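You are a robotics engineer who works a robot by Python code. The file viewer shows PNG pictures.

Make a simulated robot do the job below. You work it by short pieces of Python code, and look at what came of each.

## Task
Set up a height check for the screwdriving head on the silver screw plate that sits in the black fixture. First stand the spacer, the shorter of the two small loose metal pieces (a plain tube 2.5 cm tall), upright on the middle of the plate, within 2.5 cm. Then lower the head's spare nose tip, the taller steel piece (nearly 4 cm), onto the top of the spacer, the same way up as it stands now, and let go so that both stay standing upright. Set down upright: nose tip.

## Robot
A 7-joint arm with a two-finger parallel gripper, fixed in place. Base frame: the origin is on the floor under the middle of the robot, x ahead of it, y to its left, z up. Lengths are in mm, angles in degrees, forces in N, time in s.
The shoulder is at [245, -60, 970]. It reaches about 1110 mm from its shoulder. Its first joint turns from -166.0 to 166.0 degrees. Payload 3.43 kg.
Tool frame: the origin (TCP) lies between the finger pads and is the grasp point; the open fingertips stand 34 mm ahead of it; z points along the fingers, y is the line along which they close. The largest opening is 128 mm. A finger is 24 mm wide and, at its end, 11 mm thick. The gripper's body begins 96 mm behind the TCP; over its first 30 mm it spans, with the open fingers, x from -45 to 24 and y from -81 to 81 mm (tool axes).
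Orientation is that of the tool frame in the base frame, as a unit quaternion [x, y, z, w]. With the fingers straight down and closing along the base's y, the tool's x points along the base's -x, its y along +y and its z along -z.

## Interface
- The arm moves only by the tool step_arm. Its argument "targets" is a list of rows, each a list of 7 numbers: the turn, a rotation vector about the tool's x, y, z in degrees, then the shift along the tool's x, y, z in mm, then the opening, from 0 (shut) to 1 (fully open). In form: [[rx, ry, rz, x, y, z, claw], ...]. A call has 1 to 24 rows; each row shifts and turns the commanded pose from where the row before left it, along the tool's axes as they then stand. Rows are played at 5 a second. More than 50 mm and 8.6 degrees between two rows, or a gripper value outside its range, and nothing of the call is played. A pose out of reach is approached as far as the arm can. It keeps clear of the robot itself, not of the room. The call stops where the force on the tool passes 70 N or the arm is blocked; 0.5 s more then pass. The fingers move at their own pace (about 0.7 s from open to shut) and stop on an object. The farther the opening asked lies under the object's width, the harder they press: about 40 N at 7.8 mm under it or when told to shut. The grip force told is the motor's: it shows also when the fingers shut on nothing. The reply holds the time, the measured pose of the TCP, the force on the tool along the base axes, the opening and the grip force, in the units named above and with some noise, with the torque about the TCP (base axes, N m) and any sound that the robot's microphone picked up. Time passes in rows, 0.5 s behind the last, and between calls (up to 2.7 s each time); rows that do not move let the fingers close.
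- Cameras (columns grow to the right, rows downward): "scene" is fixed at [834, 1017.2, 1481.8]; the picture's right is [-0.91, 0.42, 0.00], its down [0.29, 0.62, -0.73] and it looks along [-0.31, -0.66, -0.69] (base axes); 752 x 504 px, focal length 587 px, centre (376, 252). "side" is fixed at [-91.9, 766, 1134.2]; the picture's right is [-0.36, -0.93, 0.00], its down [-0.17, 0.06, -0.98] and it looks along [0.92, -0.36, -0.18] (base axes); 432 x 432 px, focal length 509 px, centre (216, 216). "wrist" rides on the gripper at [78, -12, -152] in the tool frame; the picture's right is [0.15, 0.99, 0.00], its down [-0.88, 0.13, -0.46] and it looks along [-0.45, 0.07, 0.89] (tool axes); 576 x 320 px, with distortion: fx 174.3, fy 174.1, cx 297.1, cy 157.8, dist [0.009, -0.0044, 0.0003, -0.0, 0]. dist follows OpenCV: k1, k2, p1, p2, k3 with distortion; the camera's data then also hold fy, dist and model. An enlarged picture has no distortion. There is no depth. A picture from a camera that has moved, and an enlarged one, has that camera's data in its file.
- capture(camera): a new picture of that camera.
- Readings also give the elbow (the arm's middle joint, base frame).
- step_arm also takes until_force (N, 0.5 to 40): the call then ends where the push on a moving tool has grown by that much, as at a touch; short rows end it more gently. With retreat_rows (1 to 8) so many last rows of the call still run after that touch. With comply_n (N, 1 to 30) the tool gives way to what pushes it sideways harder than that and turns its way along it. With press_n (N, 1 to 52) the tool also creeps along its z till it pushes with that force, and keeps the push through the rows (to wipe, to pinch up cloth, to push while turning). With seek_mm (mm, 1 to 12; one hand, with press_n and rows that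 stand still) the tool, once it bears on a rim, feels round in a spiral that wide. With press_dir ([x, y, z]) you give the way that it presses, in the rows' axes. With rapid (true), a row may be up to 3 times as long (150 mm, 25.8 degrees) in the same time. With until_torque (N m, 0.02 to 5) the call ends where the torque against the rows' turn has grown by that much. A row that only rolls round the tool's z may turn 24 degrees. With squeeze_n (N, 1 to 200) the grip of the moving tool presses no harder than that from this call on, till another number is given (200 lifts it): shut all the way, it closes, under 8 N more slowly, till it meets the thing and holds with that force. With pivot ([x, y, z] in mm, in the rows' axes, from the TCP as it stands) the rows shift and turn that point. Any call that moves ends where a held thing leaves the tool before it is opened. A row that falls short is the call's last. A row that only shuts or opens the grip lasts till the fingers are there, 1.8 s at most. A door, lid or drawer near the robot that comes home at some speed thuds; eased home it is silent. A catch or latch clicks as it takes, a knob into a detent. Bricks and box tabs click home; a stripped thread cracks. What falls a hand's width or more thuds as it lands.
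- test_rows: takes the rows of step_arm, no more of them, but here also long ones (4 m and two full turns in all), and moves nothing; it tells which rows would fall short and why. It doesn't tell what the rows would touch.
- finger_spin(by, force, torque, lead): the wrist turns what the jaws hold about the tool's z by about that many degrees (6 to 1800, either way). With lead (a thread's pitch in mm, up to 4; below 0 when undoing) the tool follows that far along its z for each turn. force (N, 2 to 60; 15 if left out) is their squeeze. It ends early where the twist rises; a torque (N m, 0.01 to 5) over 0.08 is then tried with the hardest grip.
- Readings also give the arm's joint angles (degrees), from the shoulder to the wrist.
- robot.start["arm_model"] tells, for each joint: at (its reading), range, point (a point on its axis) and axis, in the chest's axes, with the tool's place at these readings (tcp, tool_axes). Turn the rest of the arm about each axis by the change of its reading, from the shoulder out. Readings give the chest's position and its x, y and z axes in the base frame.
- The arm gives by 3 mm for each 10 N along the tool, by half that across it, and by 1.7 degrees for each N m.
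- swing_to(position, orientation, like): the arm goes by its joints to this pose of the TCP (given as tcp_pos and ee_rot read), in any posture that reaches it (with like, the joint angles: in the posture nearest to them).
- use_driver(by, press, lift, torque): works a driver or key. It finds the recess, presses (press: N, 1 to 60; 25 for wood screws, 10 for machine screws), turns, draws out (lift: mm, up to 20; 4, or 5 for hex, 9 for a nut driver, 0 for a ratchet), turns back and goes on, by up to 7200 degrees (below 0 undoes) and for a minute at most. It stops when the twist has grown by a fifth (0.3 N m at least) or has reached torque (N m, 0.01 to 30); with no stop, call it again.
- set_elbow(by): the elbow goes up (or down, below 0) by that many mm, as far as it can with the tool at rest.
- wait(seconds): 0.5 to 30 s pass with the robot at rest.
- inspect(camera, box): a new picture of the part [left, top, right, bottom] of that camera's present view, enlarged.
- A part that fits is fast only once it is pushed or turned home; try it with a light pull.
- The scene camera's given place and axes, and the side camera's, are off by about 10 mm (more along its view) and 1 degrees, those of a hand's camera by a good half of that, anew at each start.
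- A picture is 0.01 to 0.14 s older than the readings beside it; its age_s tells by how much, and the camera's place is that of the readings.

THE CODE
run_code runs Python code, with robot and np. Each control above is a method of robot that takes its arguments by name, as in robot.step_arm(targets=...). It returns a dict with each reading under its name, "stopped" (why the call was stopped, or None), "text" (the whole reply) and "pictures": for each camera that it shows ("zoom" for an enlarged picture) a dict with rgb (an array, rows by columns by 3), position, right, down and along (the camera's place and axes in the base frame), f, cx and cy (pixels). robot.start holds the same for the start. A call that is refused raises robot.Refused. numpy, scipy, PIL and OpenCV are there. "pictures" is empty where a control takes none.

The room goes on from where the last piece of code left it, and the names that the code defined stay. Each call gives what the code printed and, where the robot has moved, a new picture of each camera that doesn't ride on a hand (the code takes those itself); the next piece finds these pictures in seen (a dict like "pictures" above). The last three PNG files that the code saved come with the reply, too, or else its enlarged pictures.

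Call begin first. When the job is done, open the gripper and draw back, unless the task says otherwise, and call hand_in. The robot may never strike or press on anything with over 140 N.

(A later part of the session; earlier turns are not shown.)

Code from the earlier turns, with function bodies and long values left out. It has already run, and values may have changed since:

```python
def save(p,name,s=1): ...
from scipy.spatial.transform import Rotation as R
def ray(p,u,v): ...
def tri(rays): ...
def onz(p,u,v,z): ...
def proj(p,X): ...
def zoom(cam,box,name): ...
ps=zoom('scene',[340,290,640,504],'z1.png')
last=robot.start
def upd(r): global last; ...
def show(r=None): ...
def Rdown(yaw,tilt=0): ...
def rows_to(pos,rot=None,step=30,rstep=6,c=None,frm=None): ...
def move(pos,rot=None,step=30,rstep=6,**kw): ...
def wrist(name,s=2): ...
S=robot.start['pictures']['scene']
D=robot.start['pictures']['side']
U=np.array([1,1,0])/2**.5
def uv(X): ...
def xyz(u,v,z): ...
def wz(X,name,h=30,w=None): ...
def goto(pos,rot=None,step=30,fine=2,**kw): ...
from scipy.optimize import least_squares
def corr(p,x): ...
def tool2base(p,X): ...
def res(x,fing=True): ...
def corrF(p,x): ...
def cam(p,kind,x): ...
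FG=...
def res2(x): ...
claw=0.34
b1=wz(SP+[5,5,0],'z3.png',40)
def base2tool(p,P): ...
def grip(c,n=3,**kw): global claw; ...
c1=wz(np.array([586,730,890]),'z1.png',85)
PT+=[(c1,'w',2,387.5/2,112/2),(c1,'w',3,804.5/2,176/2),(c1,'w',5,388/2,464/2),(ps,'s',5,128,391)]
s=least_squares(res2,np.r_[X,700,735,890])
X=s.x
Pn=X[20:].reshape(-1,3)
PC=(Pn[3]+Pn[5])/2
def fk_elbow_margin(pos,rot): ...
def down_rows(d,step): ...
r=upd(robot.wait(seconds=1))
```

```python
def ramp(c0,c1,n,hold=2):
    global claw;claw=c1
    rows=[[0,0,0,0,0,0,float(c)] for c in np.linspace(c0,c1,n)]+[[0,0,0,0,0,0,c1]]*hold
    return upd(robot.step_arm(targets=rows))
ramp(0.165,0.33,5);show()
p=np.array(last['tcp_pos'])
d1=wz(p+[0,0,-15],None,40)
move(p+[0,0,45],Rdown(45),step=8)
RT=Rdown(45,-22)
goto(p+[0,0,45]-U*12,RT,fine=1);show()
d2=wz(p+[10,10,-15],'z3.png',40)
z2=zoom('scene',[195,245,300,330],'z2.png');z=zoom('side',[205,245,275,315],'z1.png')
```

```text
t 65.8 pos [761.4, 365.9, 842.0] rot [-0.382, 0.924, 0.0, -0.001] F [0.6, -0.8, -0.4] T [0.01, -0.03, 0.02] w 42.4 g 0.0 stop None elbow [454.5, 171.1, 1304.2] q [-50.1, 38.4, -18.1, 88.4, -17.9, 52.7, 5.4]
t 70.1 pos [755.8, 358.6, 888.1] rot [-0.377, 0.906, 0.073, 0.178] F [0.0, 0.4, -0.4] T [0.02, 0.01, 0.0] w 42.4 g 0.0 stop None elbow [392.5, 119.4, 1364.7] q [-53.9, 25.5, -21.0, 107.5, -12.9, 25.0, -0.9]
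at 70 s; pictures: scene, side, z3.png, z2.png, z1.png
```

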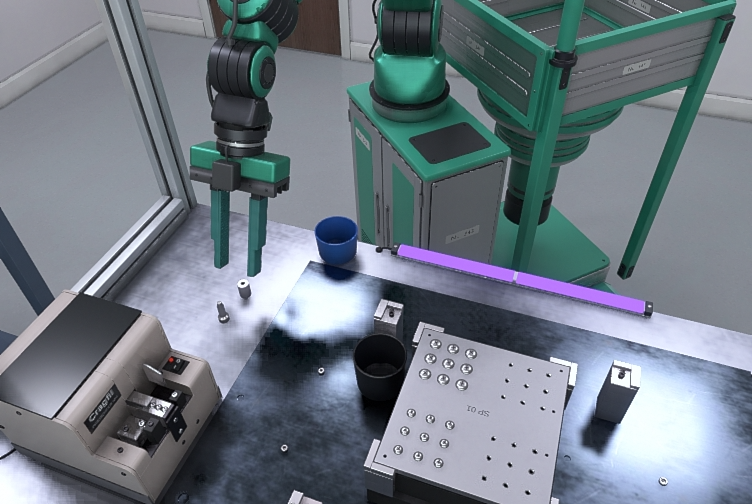

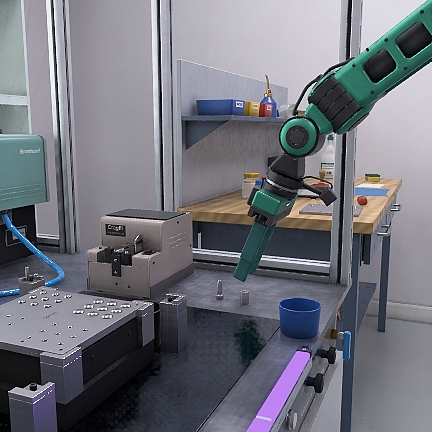

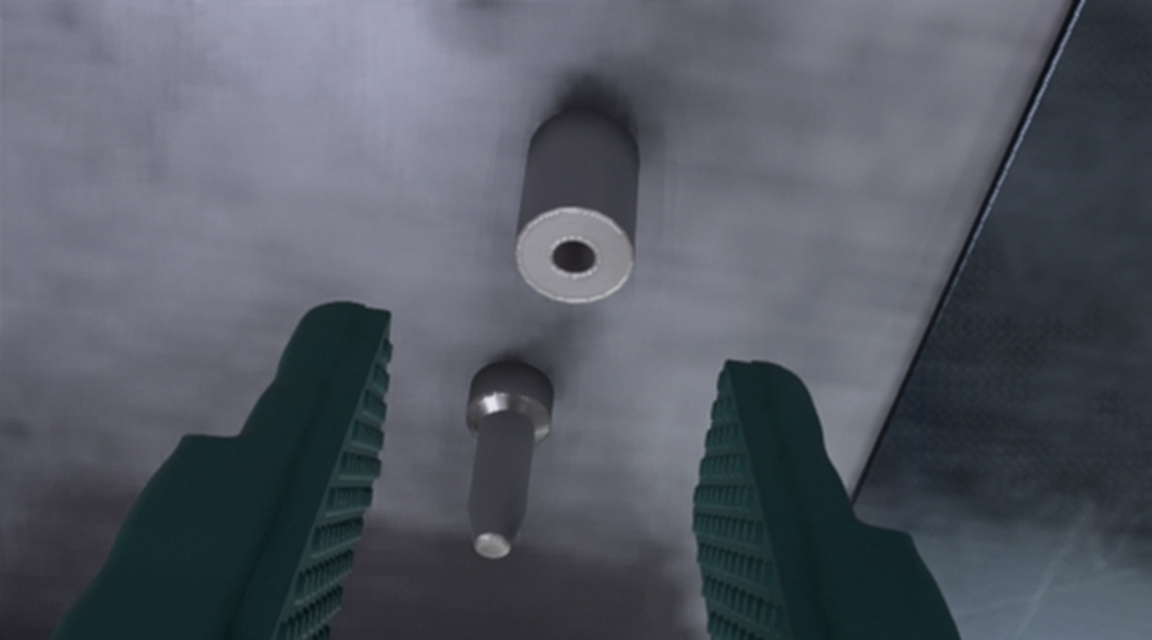

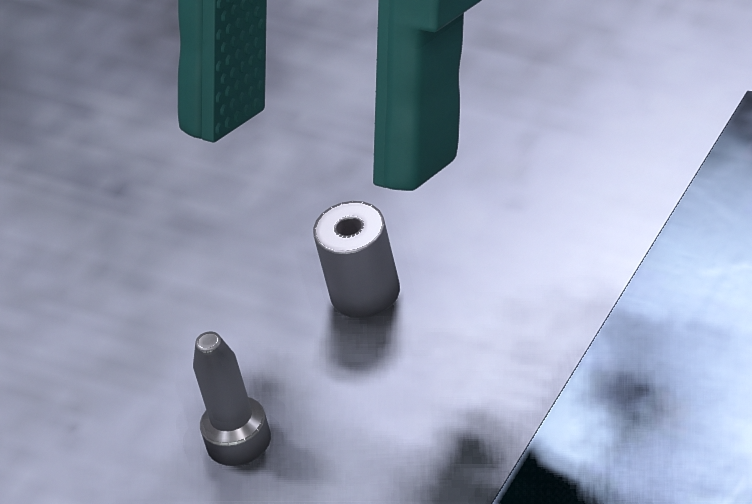

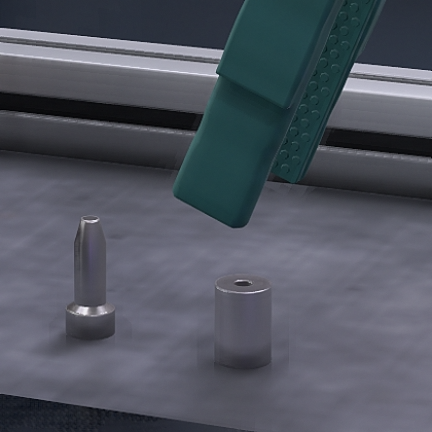

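```python
for p in(z,z2): p['tcp']=d2['tcp'];p['rot']=d2['rot']
PT+=[(d2,'w',6,574/2,256/2),(d2,'w',1,492/2,545/2),(z2,'s',6,349,226),(z,'d',6,243,283),(z2,'s',1,208,341),(z,'d',1,90,218),(b1,'w',0,559/2,296/2)]
FG+=[(z2,'s',(-1,-21.2),214,141),(z2,'s',(1,-21.2),265,108),(z2,'s',(-1,21.2),374,184),(z,'d',(1,-21.2),300,182),(z,'d',(1,21.2),247,226),(d2,'w',(1,-21.2),390/2,311/2),(d2,'w',(1,21.2),726/2,360/2)]
s=least_squares(res2,np.r_[X,762,366,825],loss='soft_l1');X=s.x
print(X[:6],X[6:12],X[12:18],X[18:20]);Pn=X[20:].reshape(-1,3);print(Pn);print(np.linalg.norm(res2(X)[20:].reshape(-1,3),axis=1))
SP2=Pn[6].copy();TZ=SP2[2]-25;FT=X[19]
# pad point on the spacer's axis: 8 mm behind the finger tip, finger tip centre 9 mm over the table
tipc=np.array([SP2[0],SP2[1],TZ+9])+U*3
G=tipc-RT.apply([0,0,FT]);print('grasp tcp',G,'table',TZ)
goto(G+[0,0,30],RT,fine=1);show()
goto(G,RT,step=5,fine=1,until_force=6);show()
d3=wz(SP2,'z3.png',40)
z2=zoom('scene',[195,245,300,330],'z2.png');z=zoom('side',[205,245,275,315],'z1.png')
```

```text
[-2.76  5.06 14.72  0.18 -0.08 -0.05] [  1.   -10.13 -16.41  -0.22  -0.42  -0.14] [-1.08  5.56  6.44 -0.55  0.12 -0.48] [11.82 33.28]
[[771.77 368.95 825.53]
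 [803.74 401.94 837.59]
 [583.69 618.21 889.09]
 [470.54 731.51 889.81]
 [586.18 734.1  887.46]
 [703.31 737.77 888.18]
 [760.93 367.38 825.47]]
[0.46 0.59 1.91 0.6  0.73 0.62 0.68 0.85 0.4  0.28 0.22 0.55 0.53 0.56
 0.08 0.39 0.27 0.   0.   0.62 0.29 0.08 0.08 0.48 0.78 0.36 0.39 0.14
 0.38 1.48 1.12 1.96 0.59 0.62 1.04 1.46 1.06 3.72 1.1  0.75 0.63 3.22
 2.14 3.42 1.4  2.99]
grasp tcp [754.24 360.69 840.33] table 800.4713838403663
t 72.4 pos [753.2, 360.1, 869.6] rot [-0.374, 0.907, 0.073, 0.177] F [0.3, -0.4, 0.3] T [0.03, -0.01, 0.0] w 42.4 g 0.1 stop None elbow [398.6, 126.7, 1356.1] q [-53.8, 26.9, -20.5, 108.2, -12.6, 23.0, -0.4]
t 75.7 pos [756.2, 361.8, 841.5] rot [-0.375, 0.907, 0.071, 0.178] F [-0.1, -0.3, 0.9] T [0.01, -0.01, 0.0] w 42.4 g 0.1 stop None elbow [409.9, 137.6, 1346.7] q [-53.4, 29.5, -19.9, 109.1, -12.3, 19.5, -0.7]
at 76 s; pictures: scene, side, z3.png, z2.png, z1.png
```

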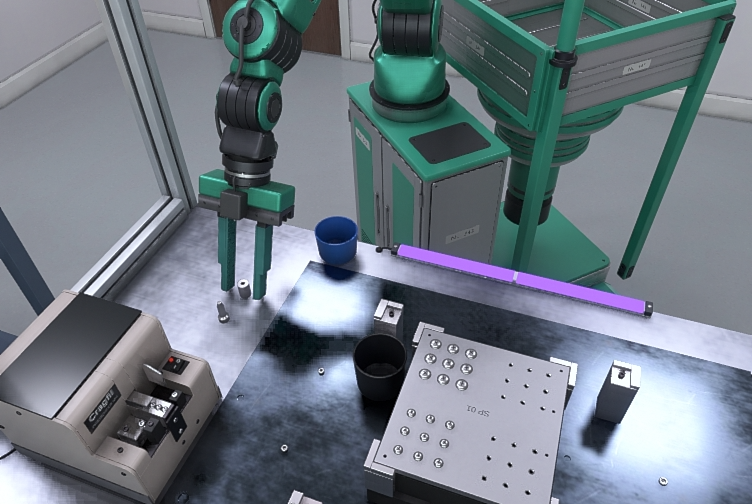

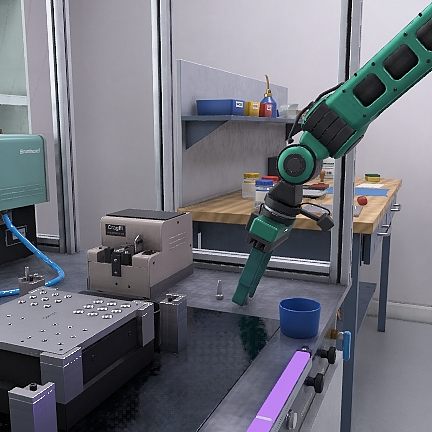

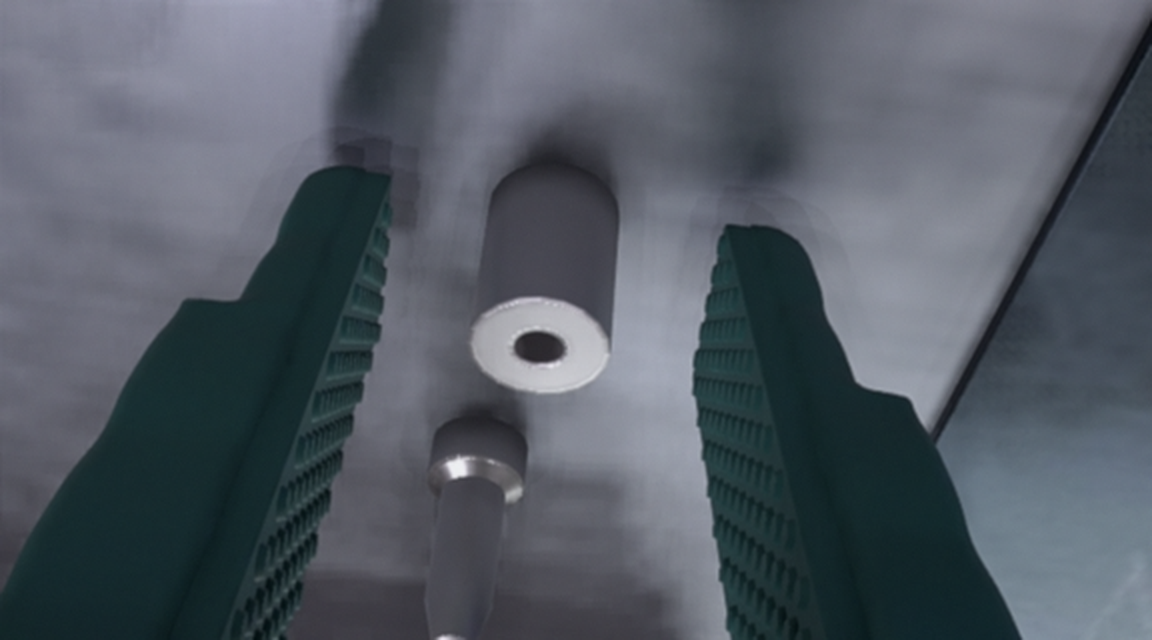

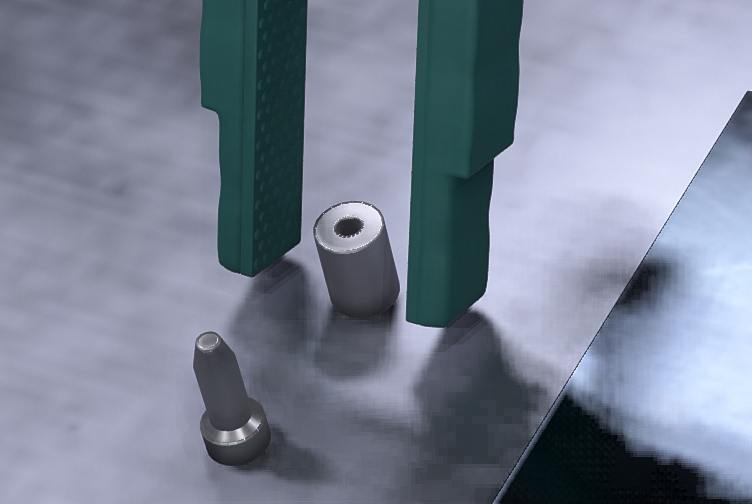

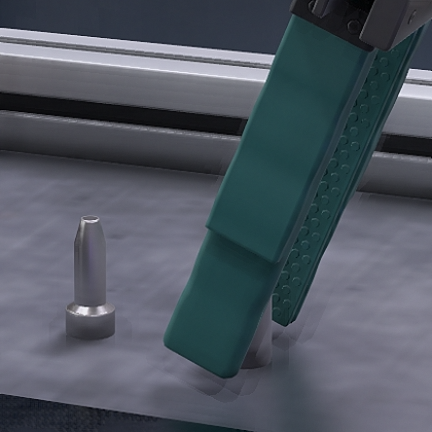

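```python
P=onz(cam(d3,'w',X),539/2,346/2,SP2[2]);print(P,base2tool(d3,P))
grip(0.19,3);show()
grip(0.0,8,squeeze_n=7);show()
grip(0.0,4,squeeze_n=22);show()
d4=wz(SP2,'z1.png',40)
g_pose=(np.array(last['tcp_pos']),R.from_quat(last['ee_rot']))
p=g_pose[0]
move(p+[0,0,30],RT,step=6);move(p+[0,0,160],RT,step=20);show()
d5=wz(np.array(last['tcp_pos'])+SP2-p,'z3.png',40)
c=proj(S,np.array(last['tcp_pos'])+SP2-p);z2=zoom('scene',[c[0]-45,c[1]-30,c[0]+45,c[1]+30],'z2.png')
```

```text
[761.99 367.12 825.47] [-1.25 -0.24 17.81]
t 77.1 pos [755.1, 362.1, 840.2] rot [-0.376, 0.907, 0.072, 0.176] F [-0.4, 0.5, 0.2] T [0.0, 0.03, 0.0] w 24.2 g 0.0 stop None elbow [410.4, 137.8, 1348.4] q [-53.2, 29.5, -19.9, 108.9, -12.5, 19.9, -0.6]
t 79.9 pos [754.6, 361.9, 839.8] rot [-0.375, 0.907, 0.072, 0.175] F [-0.4, 0.5, 0.9] T [0.0, 0.02, -0.03] w 16.7 g 7.0 stop None elbow [410.4, 137.8, 1348.4] q [-53.2, 29.5, -19.8, 108.9, -12.6, 20.0, -0.7]
t 81.1 pos [755.0, 362.3, 839.8] rot [-0.376, 0.907, 0.072, 0.177] F [-0.2, 0.3, 0.5] T [0.01, 0.02, -0.01] w 16.6 g 19.9 stop None elbow [410.4, 137.8, 1348.4] q [-53.2, 29.5, -19.8, 109.0, -12.6, 19.6, -0.7]
t 84.4 pos [755.2, 363.0, 1000.0] rot [-0.376, 0.907, 0.072, 0.177] F [-0.1, 0.0, -1.2] T [0.02, 0.0, 0.0] w 16.6 g 19.4 stop None elbow [363.5, 79.9, 1390.2] q [-54.5, 18.6, -20.6, 99.6, -12.1, 39.5, 0.7]
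at 84 s; pictures: scene, side, z1.png, z3.png, z2.png
```

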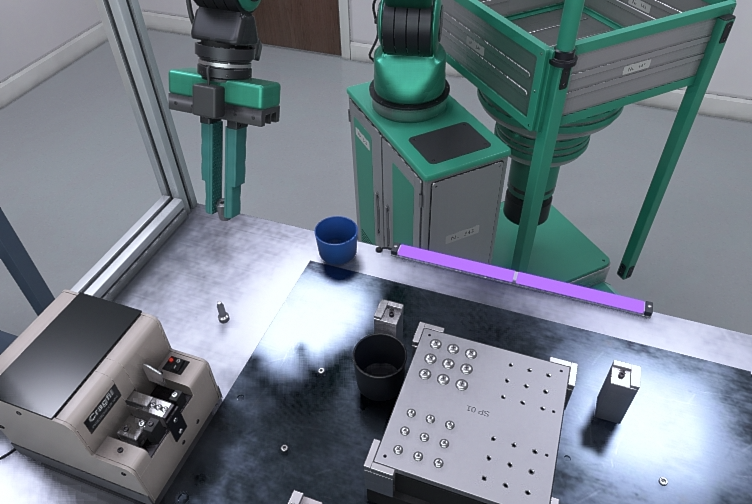

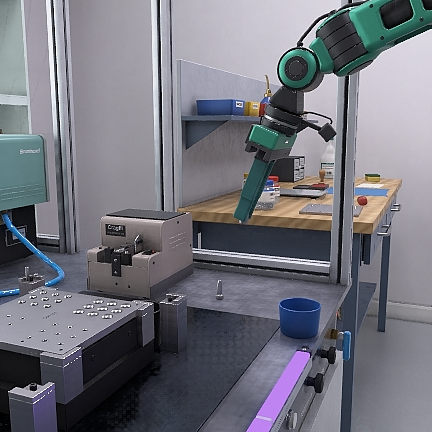

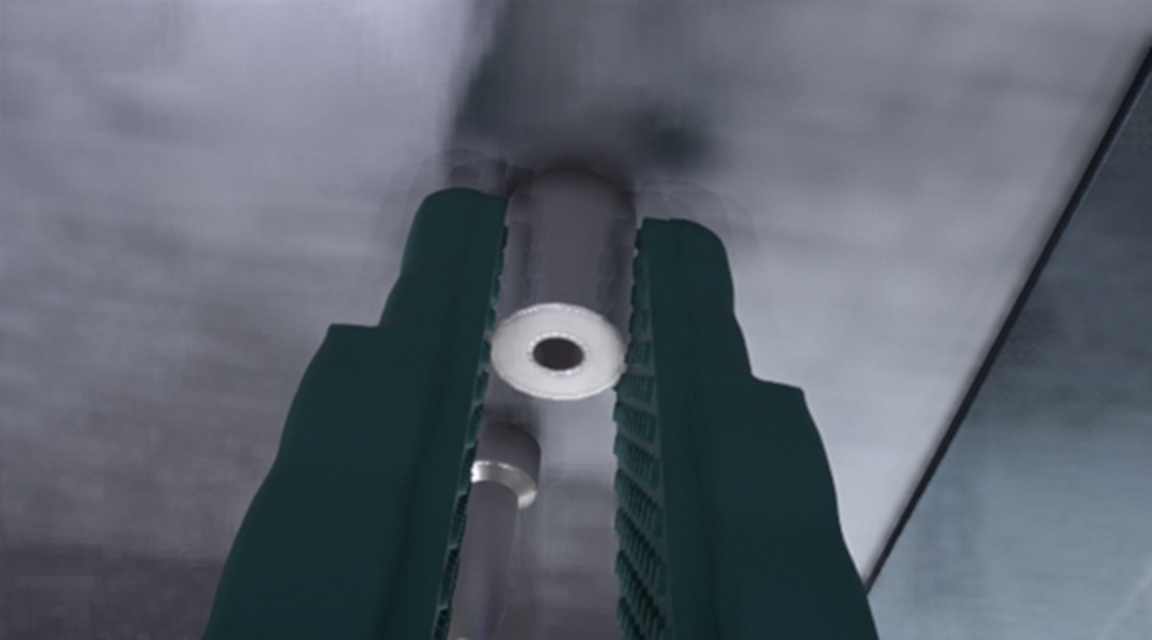

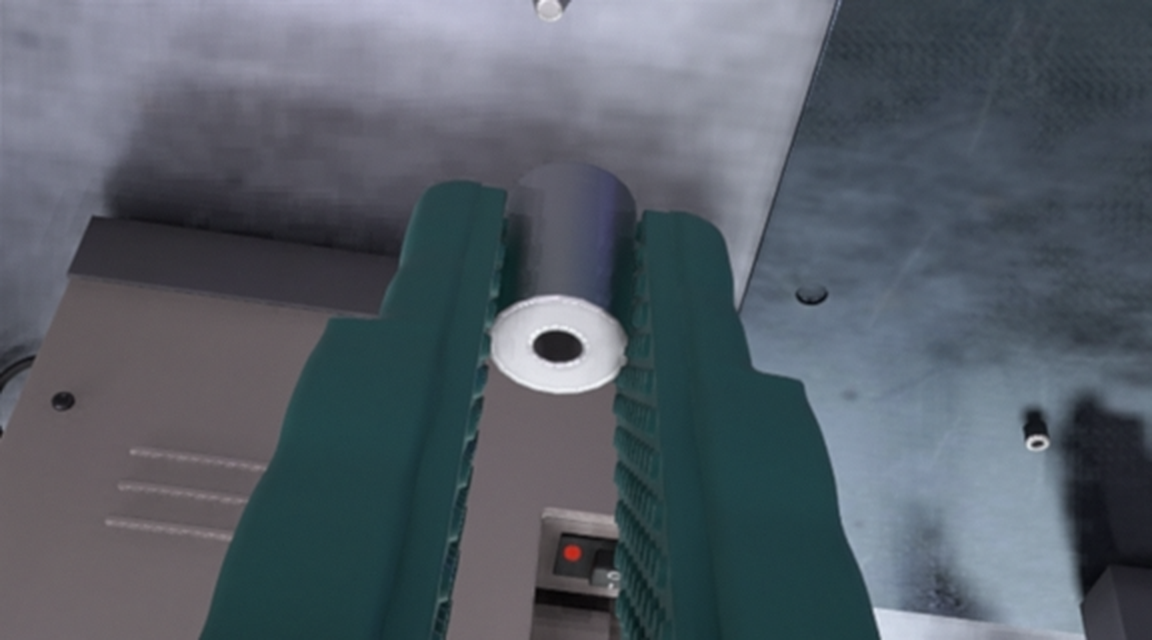

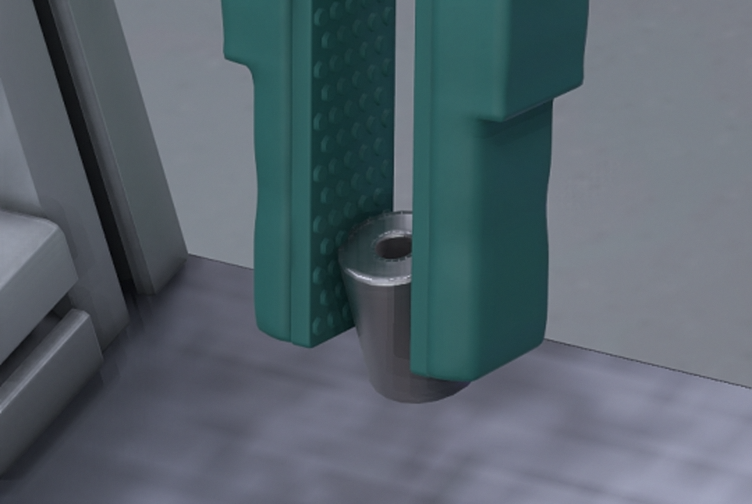

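```python
Ps=onz(cam(d4,'w',X),559/2,353/2,SP2[2]);off=Ps-g_pose[0];print(off)
PC=(Pn[3]+Pn[5])/2;print(PC)
tgt=np.array([PC[0]-off[0],PC[1]-off[1],0])
print(robot.test_rows(targets=rows_to(tgt+[0,0,1000],RT,step=22))['text'])
move(tgt+[0,0,1000],RT,step=22);show()
goto(tgt+[0,0,944],RT,step=10,fine=1);show()
e1=wz(PC,'z3.png',80)
c=proj(cam(S,'s',X),PC+[0,0,25]);z2=zoom('scene',[c[0]-90,c[1]-60,c[0]+90,c[1]+60],'z2.png')
c=proj(cam(D,'d',X),PC+[0,0,25]);z=zoom('side',[max(0,c[0]-45),c[1]-45,max(0,c[0]-45)+90,c[1]+45],'z1.png')
```

```text
[  5.14   7.39 -14.33]
[586.93 734.64 888.99]
every row is in reach
t 88.6 pos [580.5, 726.3, 1002.7] rot [-0.375, 0.907, 0.073, 0.178] F [-0.3, -0.5, -0.8] T [0.0, -0.05, -0.01] w 16.6 g 19.5 stop None elbow [339.6, 284.9, 1255.2] q [-75.9, 46.5, -10.8, 51.7, 4.1, 61.8, 20.8]
t 92.0 pos [581.8, 727.2, 944.2] rot [-0.377, 0.907, 0.073, 0.174] F [0.3, 1.2, 0.4] T [-0.04, 0.0, 0.01] w 16.6 g 19.7 stop None elbow [343.0, 291.2, 1247.7] q [-75.5, 47.8, -9.7, 57.2, 4.5, 55.2, 21.1]
at 92 s; pictures: scene, side, z3.png, z2.png, z1.png
```

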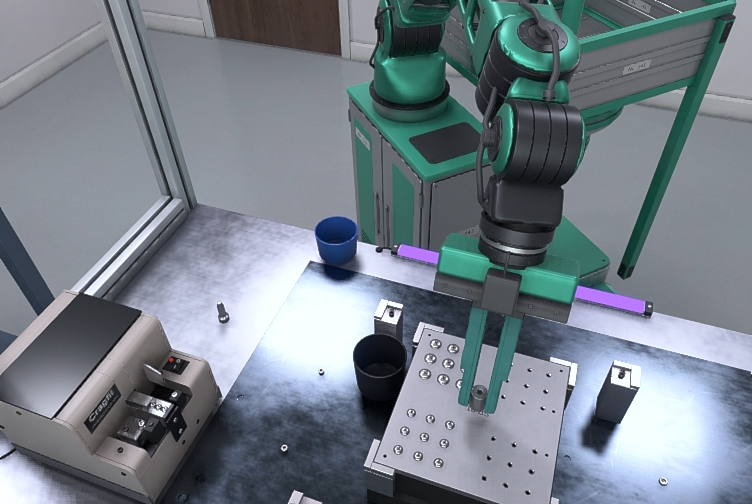

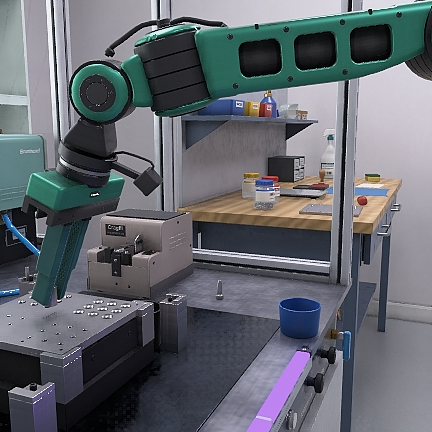

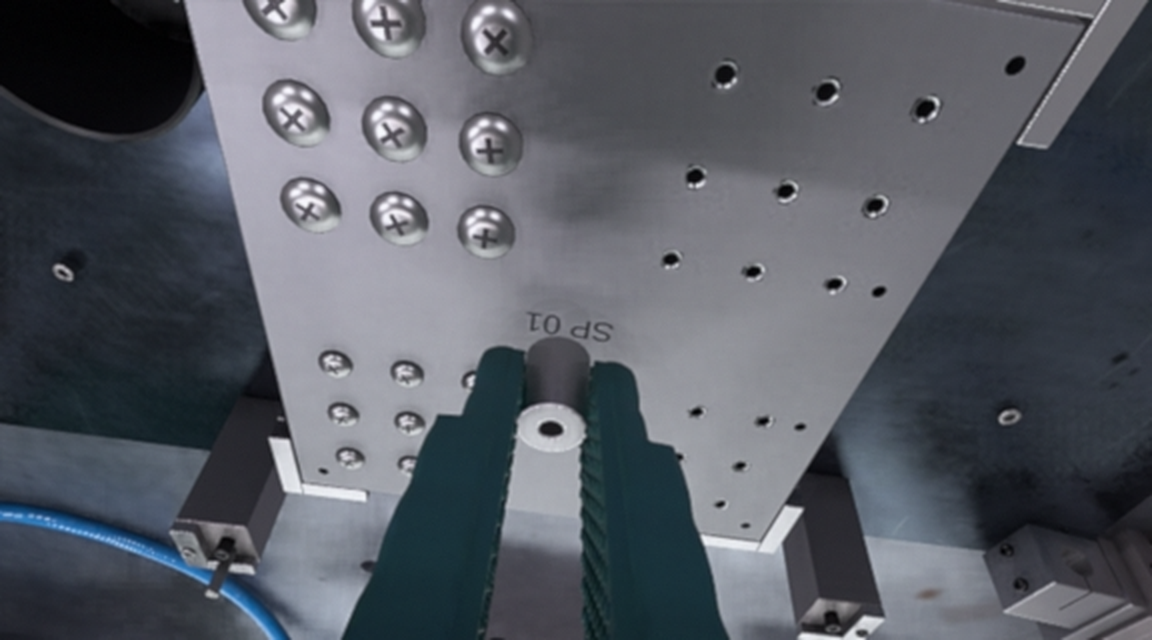

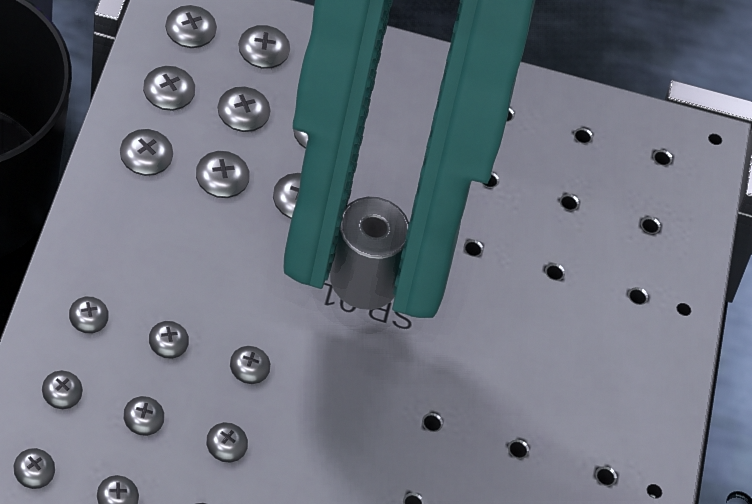

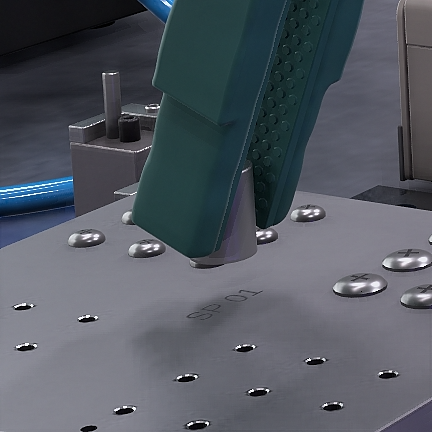

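```python
r=upd(robot.step_arm(targets=down_rows(11,1.5),until_force=4));show()
upd(robot.wait(seconds=0.5));show()
r=upd(robot.step_arm(targets=down_rows(10,0.5),until_force=3));show()
upd(robot.wait(seconds=1));show()
def fixed_zoom(P,h=30,n1='z1.png',n2='z2.png'):
    c=proj(cam(S,'s',X),P);a=zoom('scene',[c[0]-1.5*h*1.4,c[1]-h*1.4,c[0]+1.5*h*1.4,c[1]+h*1.4],n2)
    c=proj(cam(D,'d',X),P);l=max(0,c[0]-h*1.2);b=zoom('side',[l,c[1]-h*1.2,l+2.4*h,c[1]+h*1.2],n1)
    for p in(a,b): p['tcp']=np.array(last['tcp_pos']);p['rot']=np.array(last['ee_rot'])
    save(b,n1,2)
    return a,b
z2,z=fixed_zoom(PC+[0,0,20])
e2=wz(PC+[0,0,20],'z3.png',40)
```

```text
t 93.9 pos [582.3, 726.9, 932.0] rot [-0.377, 0.907, 0.073, 0.174] F [0.3, 0.1, -0.3] T [0.03, -0.01, 0.01] w 16.6 g 19.2 stop None elbow [342.5, 294.4, 1246.7] q [-75.5, 48.0, -9.6, 58.5, 4.5, 53.7, 21.1]
t 94.4 pos [582.3, 726.9, 932.2] rot [-0.377, 0.907, 0.073, 0.174] F [0.3, 0.1, -0.2] T [0.02, -0.01, 0.01] w 16.6 g 19.1 stop None elbow [342.5, 294.4, 1246.7] q [-75.5, 48.0, -9.6, 58.5, 4.5, 53.7, 21.1]
t 96.9 pos [581.8, 726.5, 930.2] rot [-0.377, 0.907, 0.073, 0.174] F [0.0, -0.9, -0.9] T [0.0, 0.0, -0.04] w 16.6 g 19.4 stop stopped in row 10: the force on the tool changed by as much as was asked; the commanded pose now lies on the row's line, as far along as the tool got elbow [344.2, 292.7, 1242.3] q [-75.5, 48.0, -9.5, 58.8, 4.6, 53.4, 21.1]
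t 97.9 pos [581.8, 727.2, 931.8] rot [-0.377, 0.907, 0.073, 0.174] F [-0.9, 0.9, -0.2] T [0.01, 0.0, -0.01] w 16.6 g 19.5 stop None elbow [343.4, 291.5, 1243.8] q [-75.5, 48.1, -9.5, 58.6, 4.6, 53.5, 21.1]
at 98 s; pictures: scene, side, z2.png, z1.png, z3.png
```

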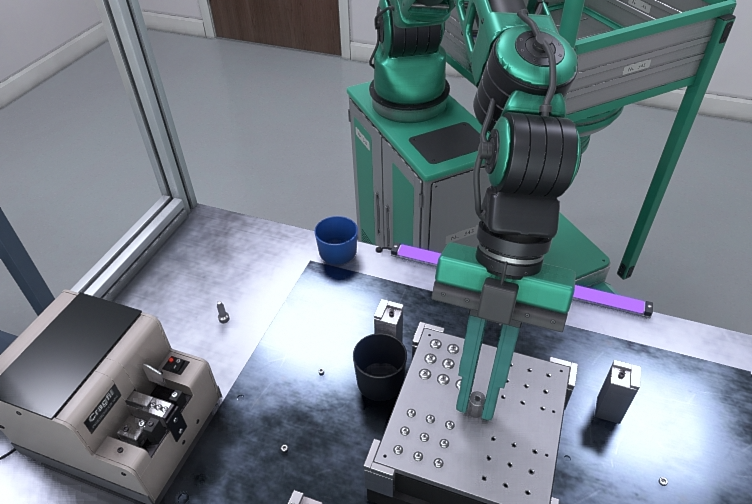

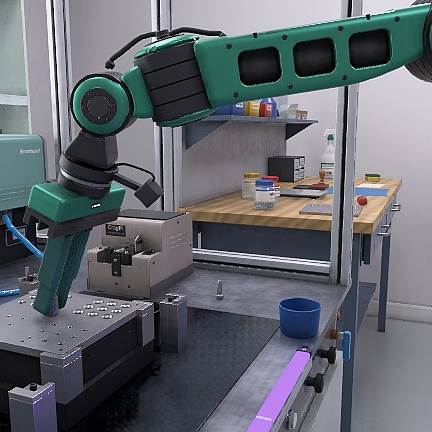

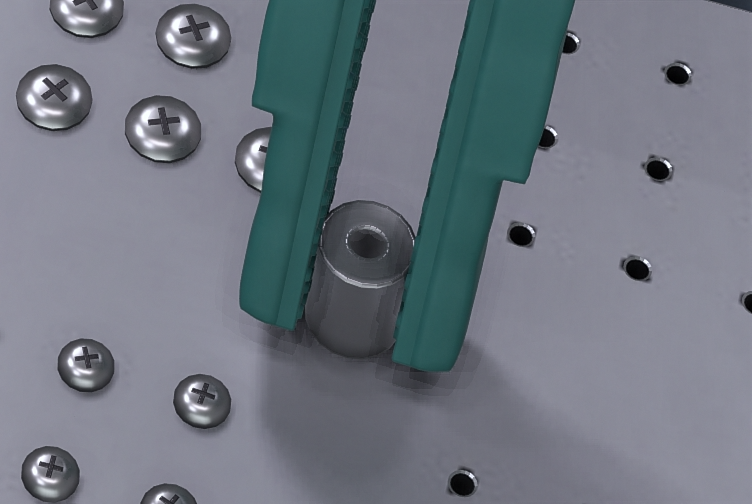

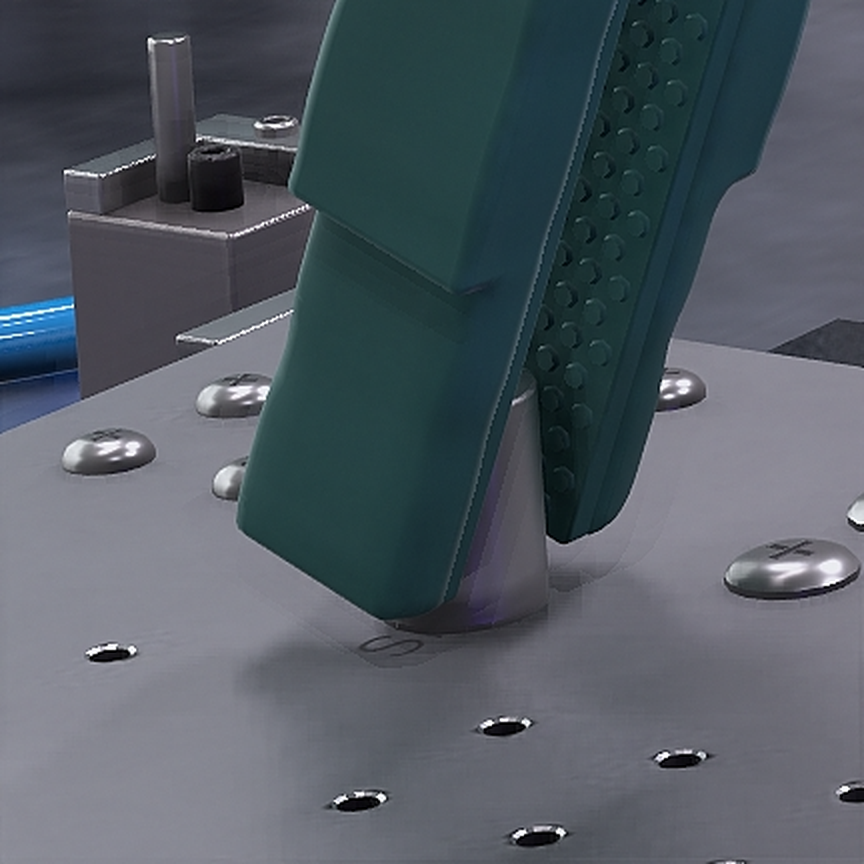

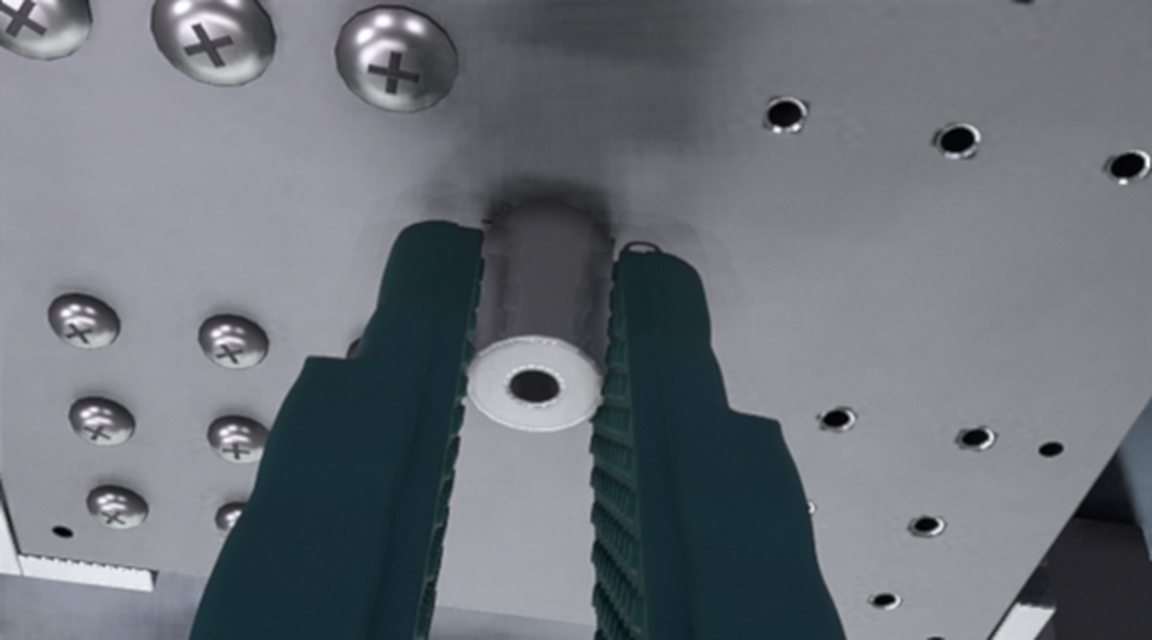

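```python
def seat(maxn=6,f=1.3,d=0.5):
    for i in range(maxn):
        upd(robot.step_arm(targets=down_rows(d,d)));upd(robot.wait(seconds=1))
        print(last['tcp_pos'],last['contact_force'])
        if last['contact_force'][2]>f: return True
    return False
print(seat())
z2,z=fixed_zoom(PC+[0,0,20])
```

```text
[581.7, 726.7, 931.4] [0.8, 1.5, 3.1]
True
at 100 s; pictures: scene, side, z2.png, z1.png
```

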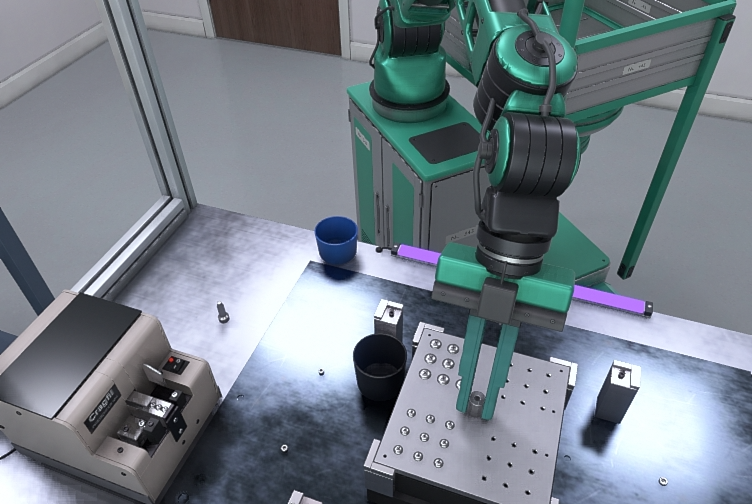

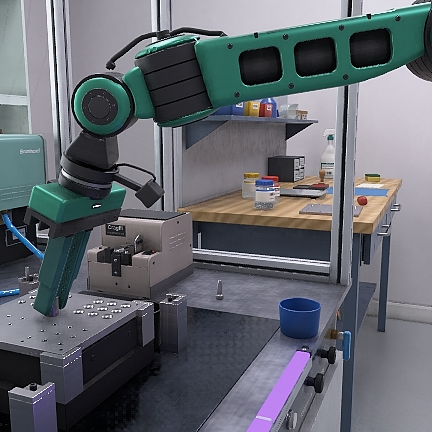

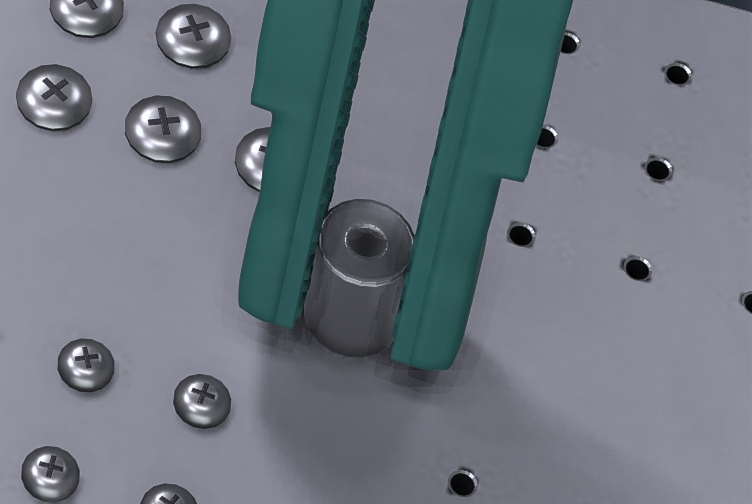

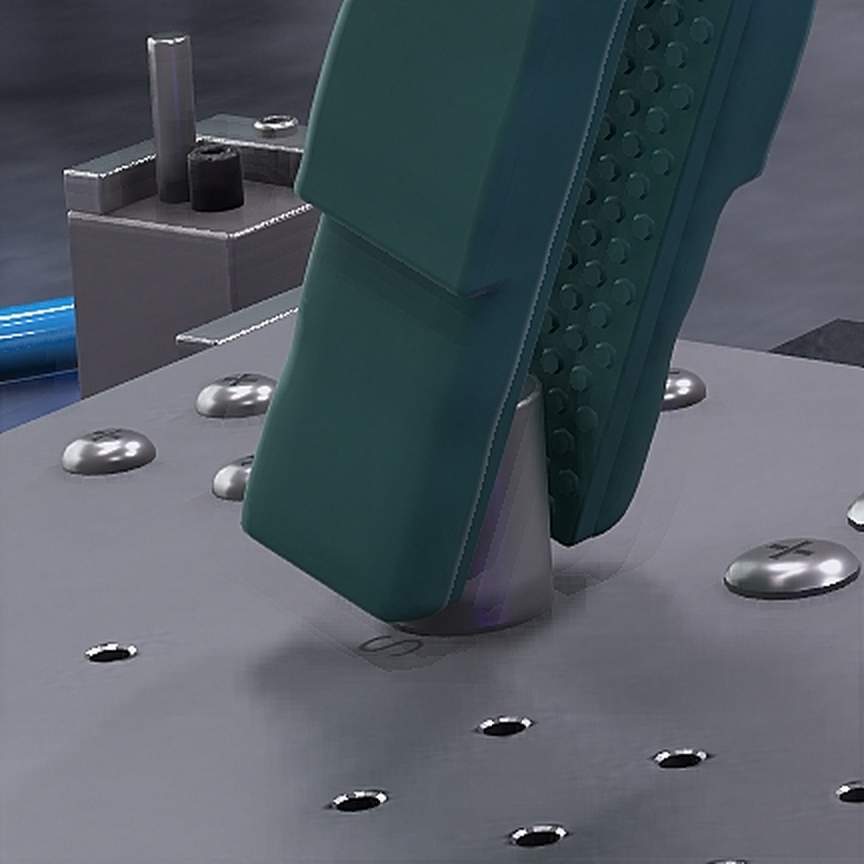

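```python
place_pose=(np.array(last['tcp_pos']),R.from_quat(last['ee_rot']))
ramp(0.165,0.28,5);show()
e3=wz(PC+[0,0,20],None,40)
p=np.array(last['tcp_pos'])
move(p+[0,0,25],RT,step=4);move(p+[0,0,60],RT,step=10);upd(robot.wait(seconds=0.5));show()
e4=wz(PC+[0,0,20],'z3.png',40)
sS,sD=fixed_zoom(PC+[0,0,30])
```

```text
t 102.2 pos [582.0, 725.5, 928.6] rot [-0.378, 0.907, 0.074, 0.172] F [-0.6, 0.0, -0.2] T [-0.03, 0.01, 0.01] w 35.2 g 0.0 stop None elbow [344.0, 292.7, 1243.4] q [-75.1, 48.0, -9.2, 59.1, 4.2, 53.0, 21.0]
t 105.7 pos [580.1, 726.4, 988.7] rot [-0.374, 0.908, 0.072, 0.175] F [0.3, 0.3, 0.2] T [0.03, -0.01, 0.0] w 35.2 g 0.1 stop None elbow [338.1, 284.0, 1254.0] q [-75.7, 46.6, -10.2, 53.3, 4.8, 60.4, 20.4]
at 106 s; pictures: scene, side, z3.png, z2.png, z1.png
```

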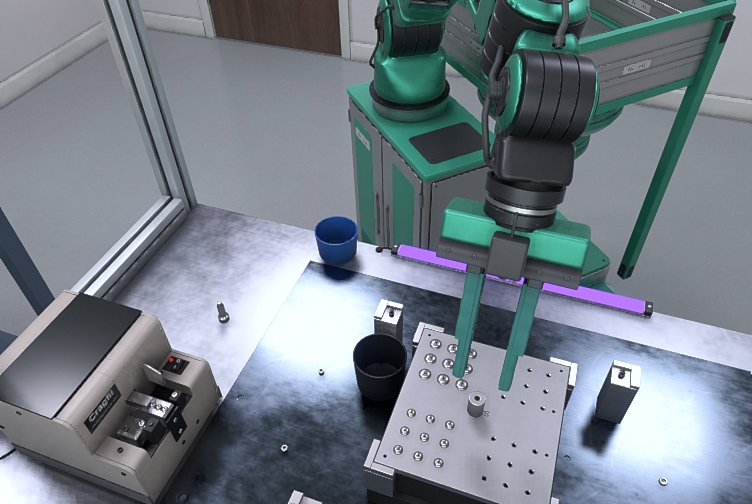

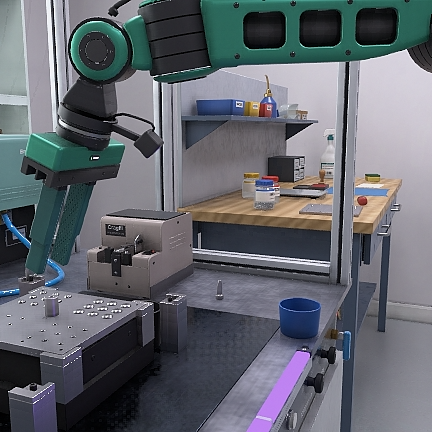

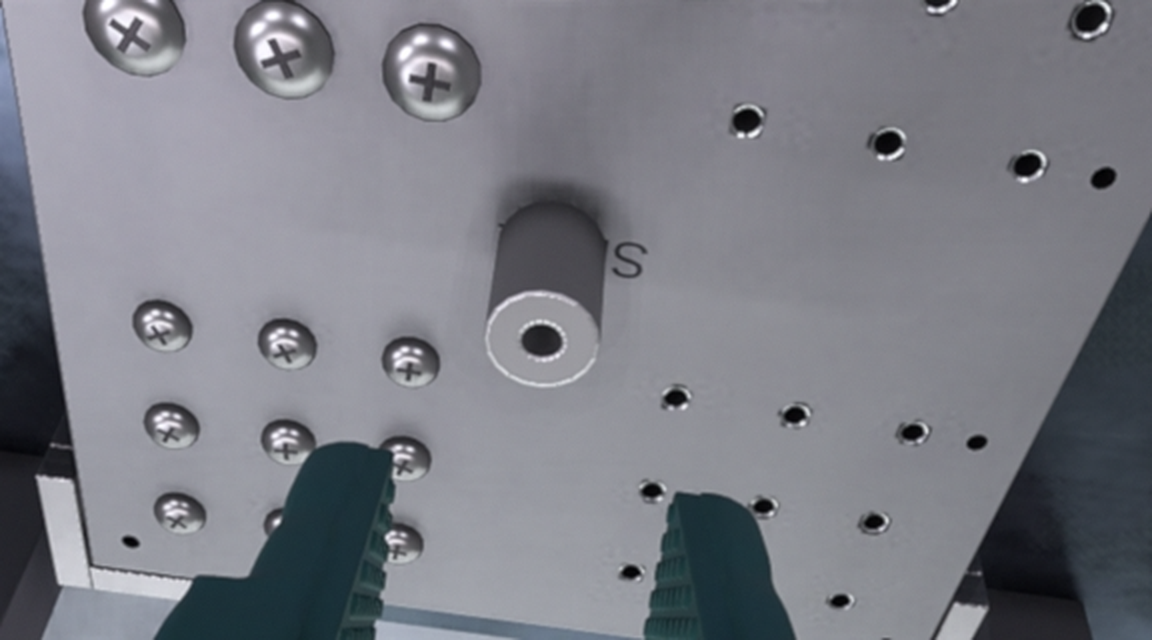

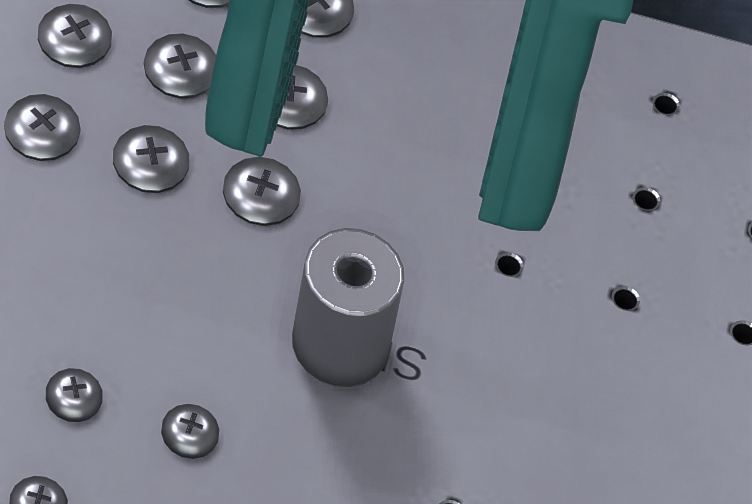

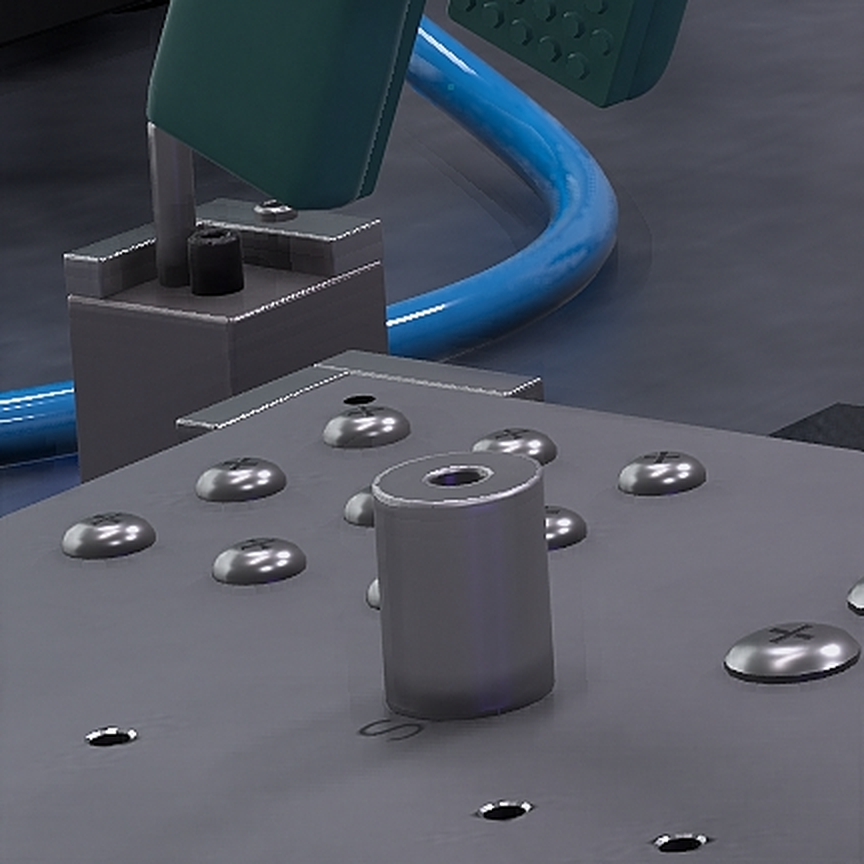

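```python
ST,e=tri([ray(cam(sS,'s',X),354,271),ray(cam(sD,'d',X),458/2,477/2),ray(cam(e4,'w',X),542/2,340/2)]);print('spacer top',ST,e,'off centre',ST-PC)
print(tri([ray(cam(sS,'s',X),354,271),ray(cam(sD,'d',X),458/2,477/2)]))
TP=Pn[1].copy()
tipc=np.array([TP[0],TP[1],TZ+17.5])+U*3
G=tipc-RT.apply([0,0,FT]);print(G)
move(np.array(last['tcp_pos'])+[0,0,15]-U*30,RT,step=15)
move(np.array([G[0],G[1],1000])-U*30,RT,step=22);show()
claw=0.28
goto(G+[0,0,45],RT,step=15,fine=1);show()
f1=wz(TP-[0,0,15],'z3.png',40)
z2,z=fixed_zoom(TP,22)
```

```text
spacer top [589.28 732.8  913.52] [0.42 0.44 0.69] off centre [ 2.36 -1.84 24.52]
(array([589.59, 732.46, 913.29]), array([0.12, 0.12]))
[797.04 395.25 848.83]
t 111.3 pos [775.8, 374.4, 1004.6] rot [-0.376, 0.907, 0.073, 0.177] F [-0.5, -0.3, 0.6] T [-0.07, -0.02, 0.01] w 35.2 g 0.1 stop None elbow [380.7, 86.7, 1381.5] q [-51.7, 21.1, -18.5, 95.2, -12.8, 41.4, 1.0]
t 115.0 pos [797.5, 395.4, 895.0] rot [-0.376, 0.907, 0.073, 0.177] F [0.2, 0.9, -0.3] T [-0.01, 0.03, -0.03] w 35.2 g 0.1 stop None elbow [426.5, 136.1, 1341.9] q [-50.1, 30.5, -16.6, 97.0, -12.4, 30.2, 0.6]
at 115 s; pictures: scene, side, z3.png, z2.png, z1.png
```

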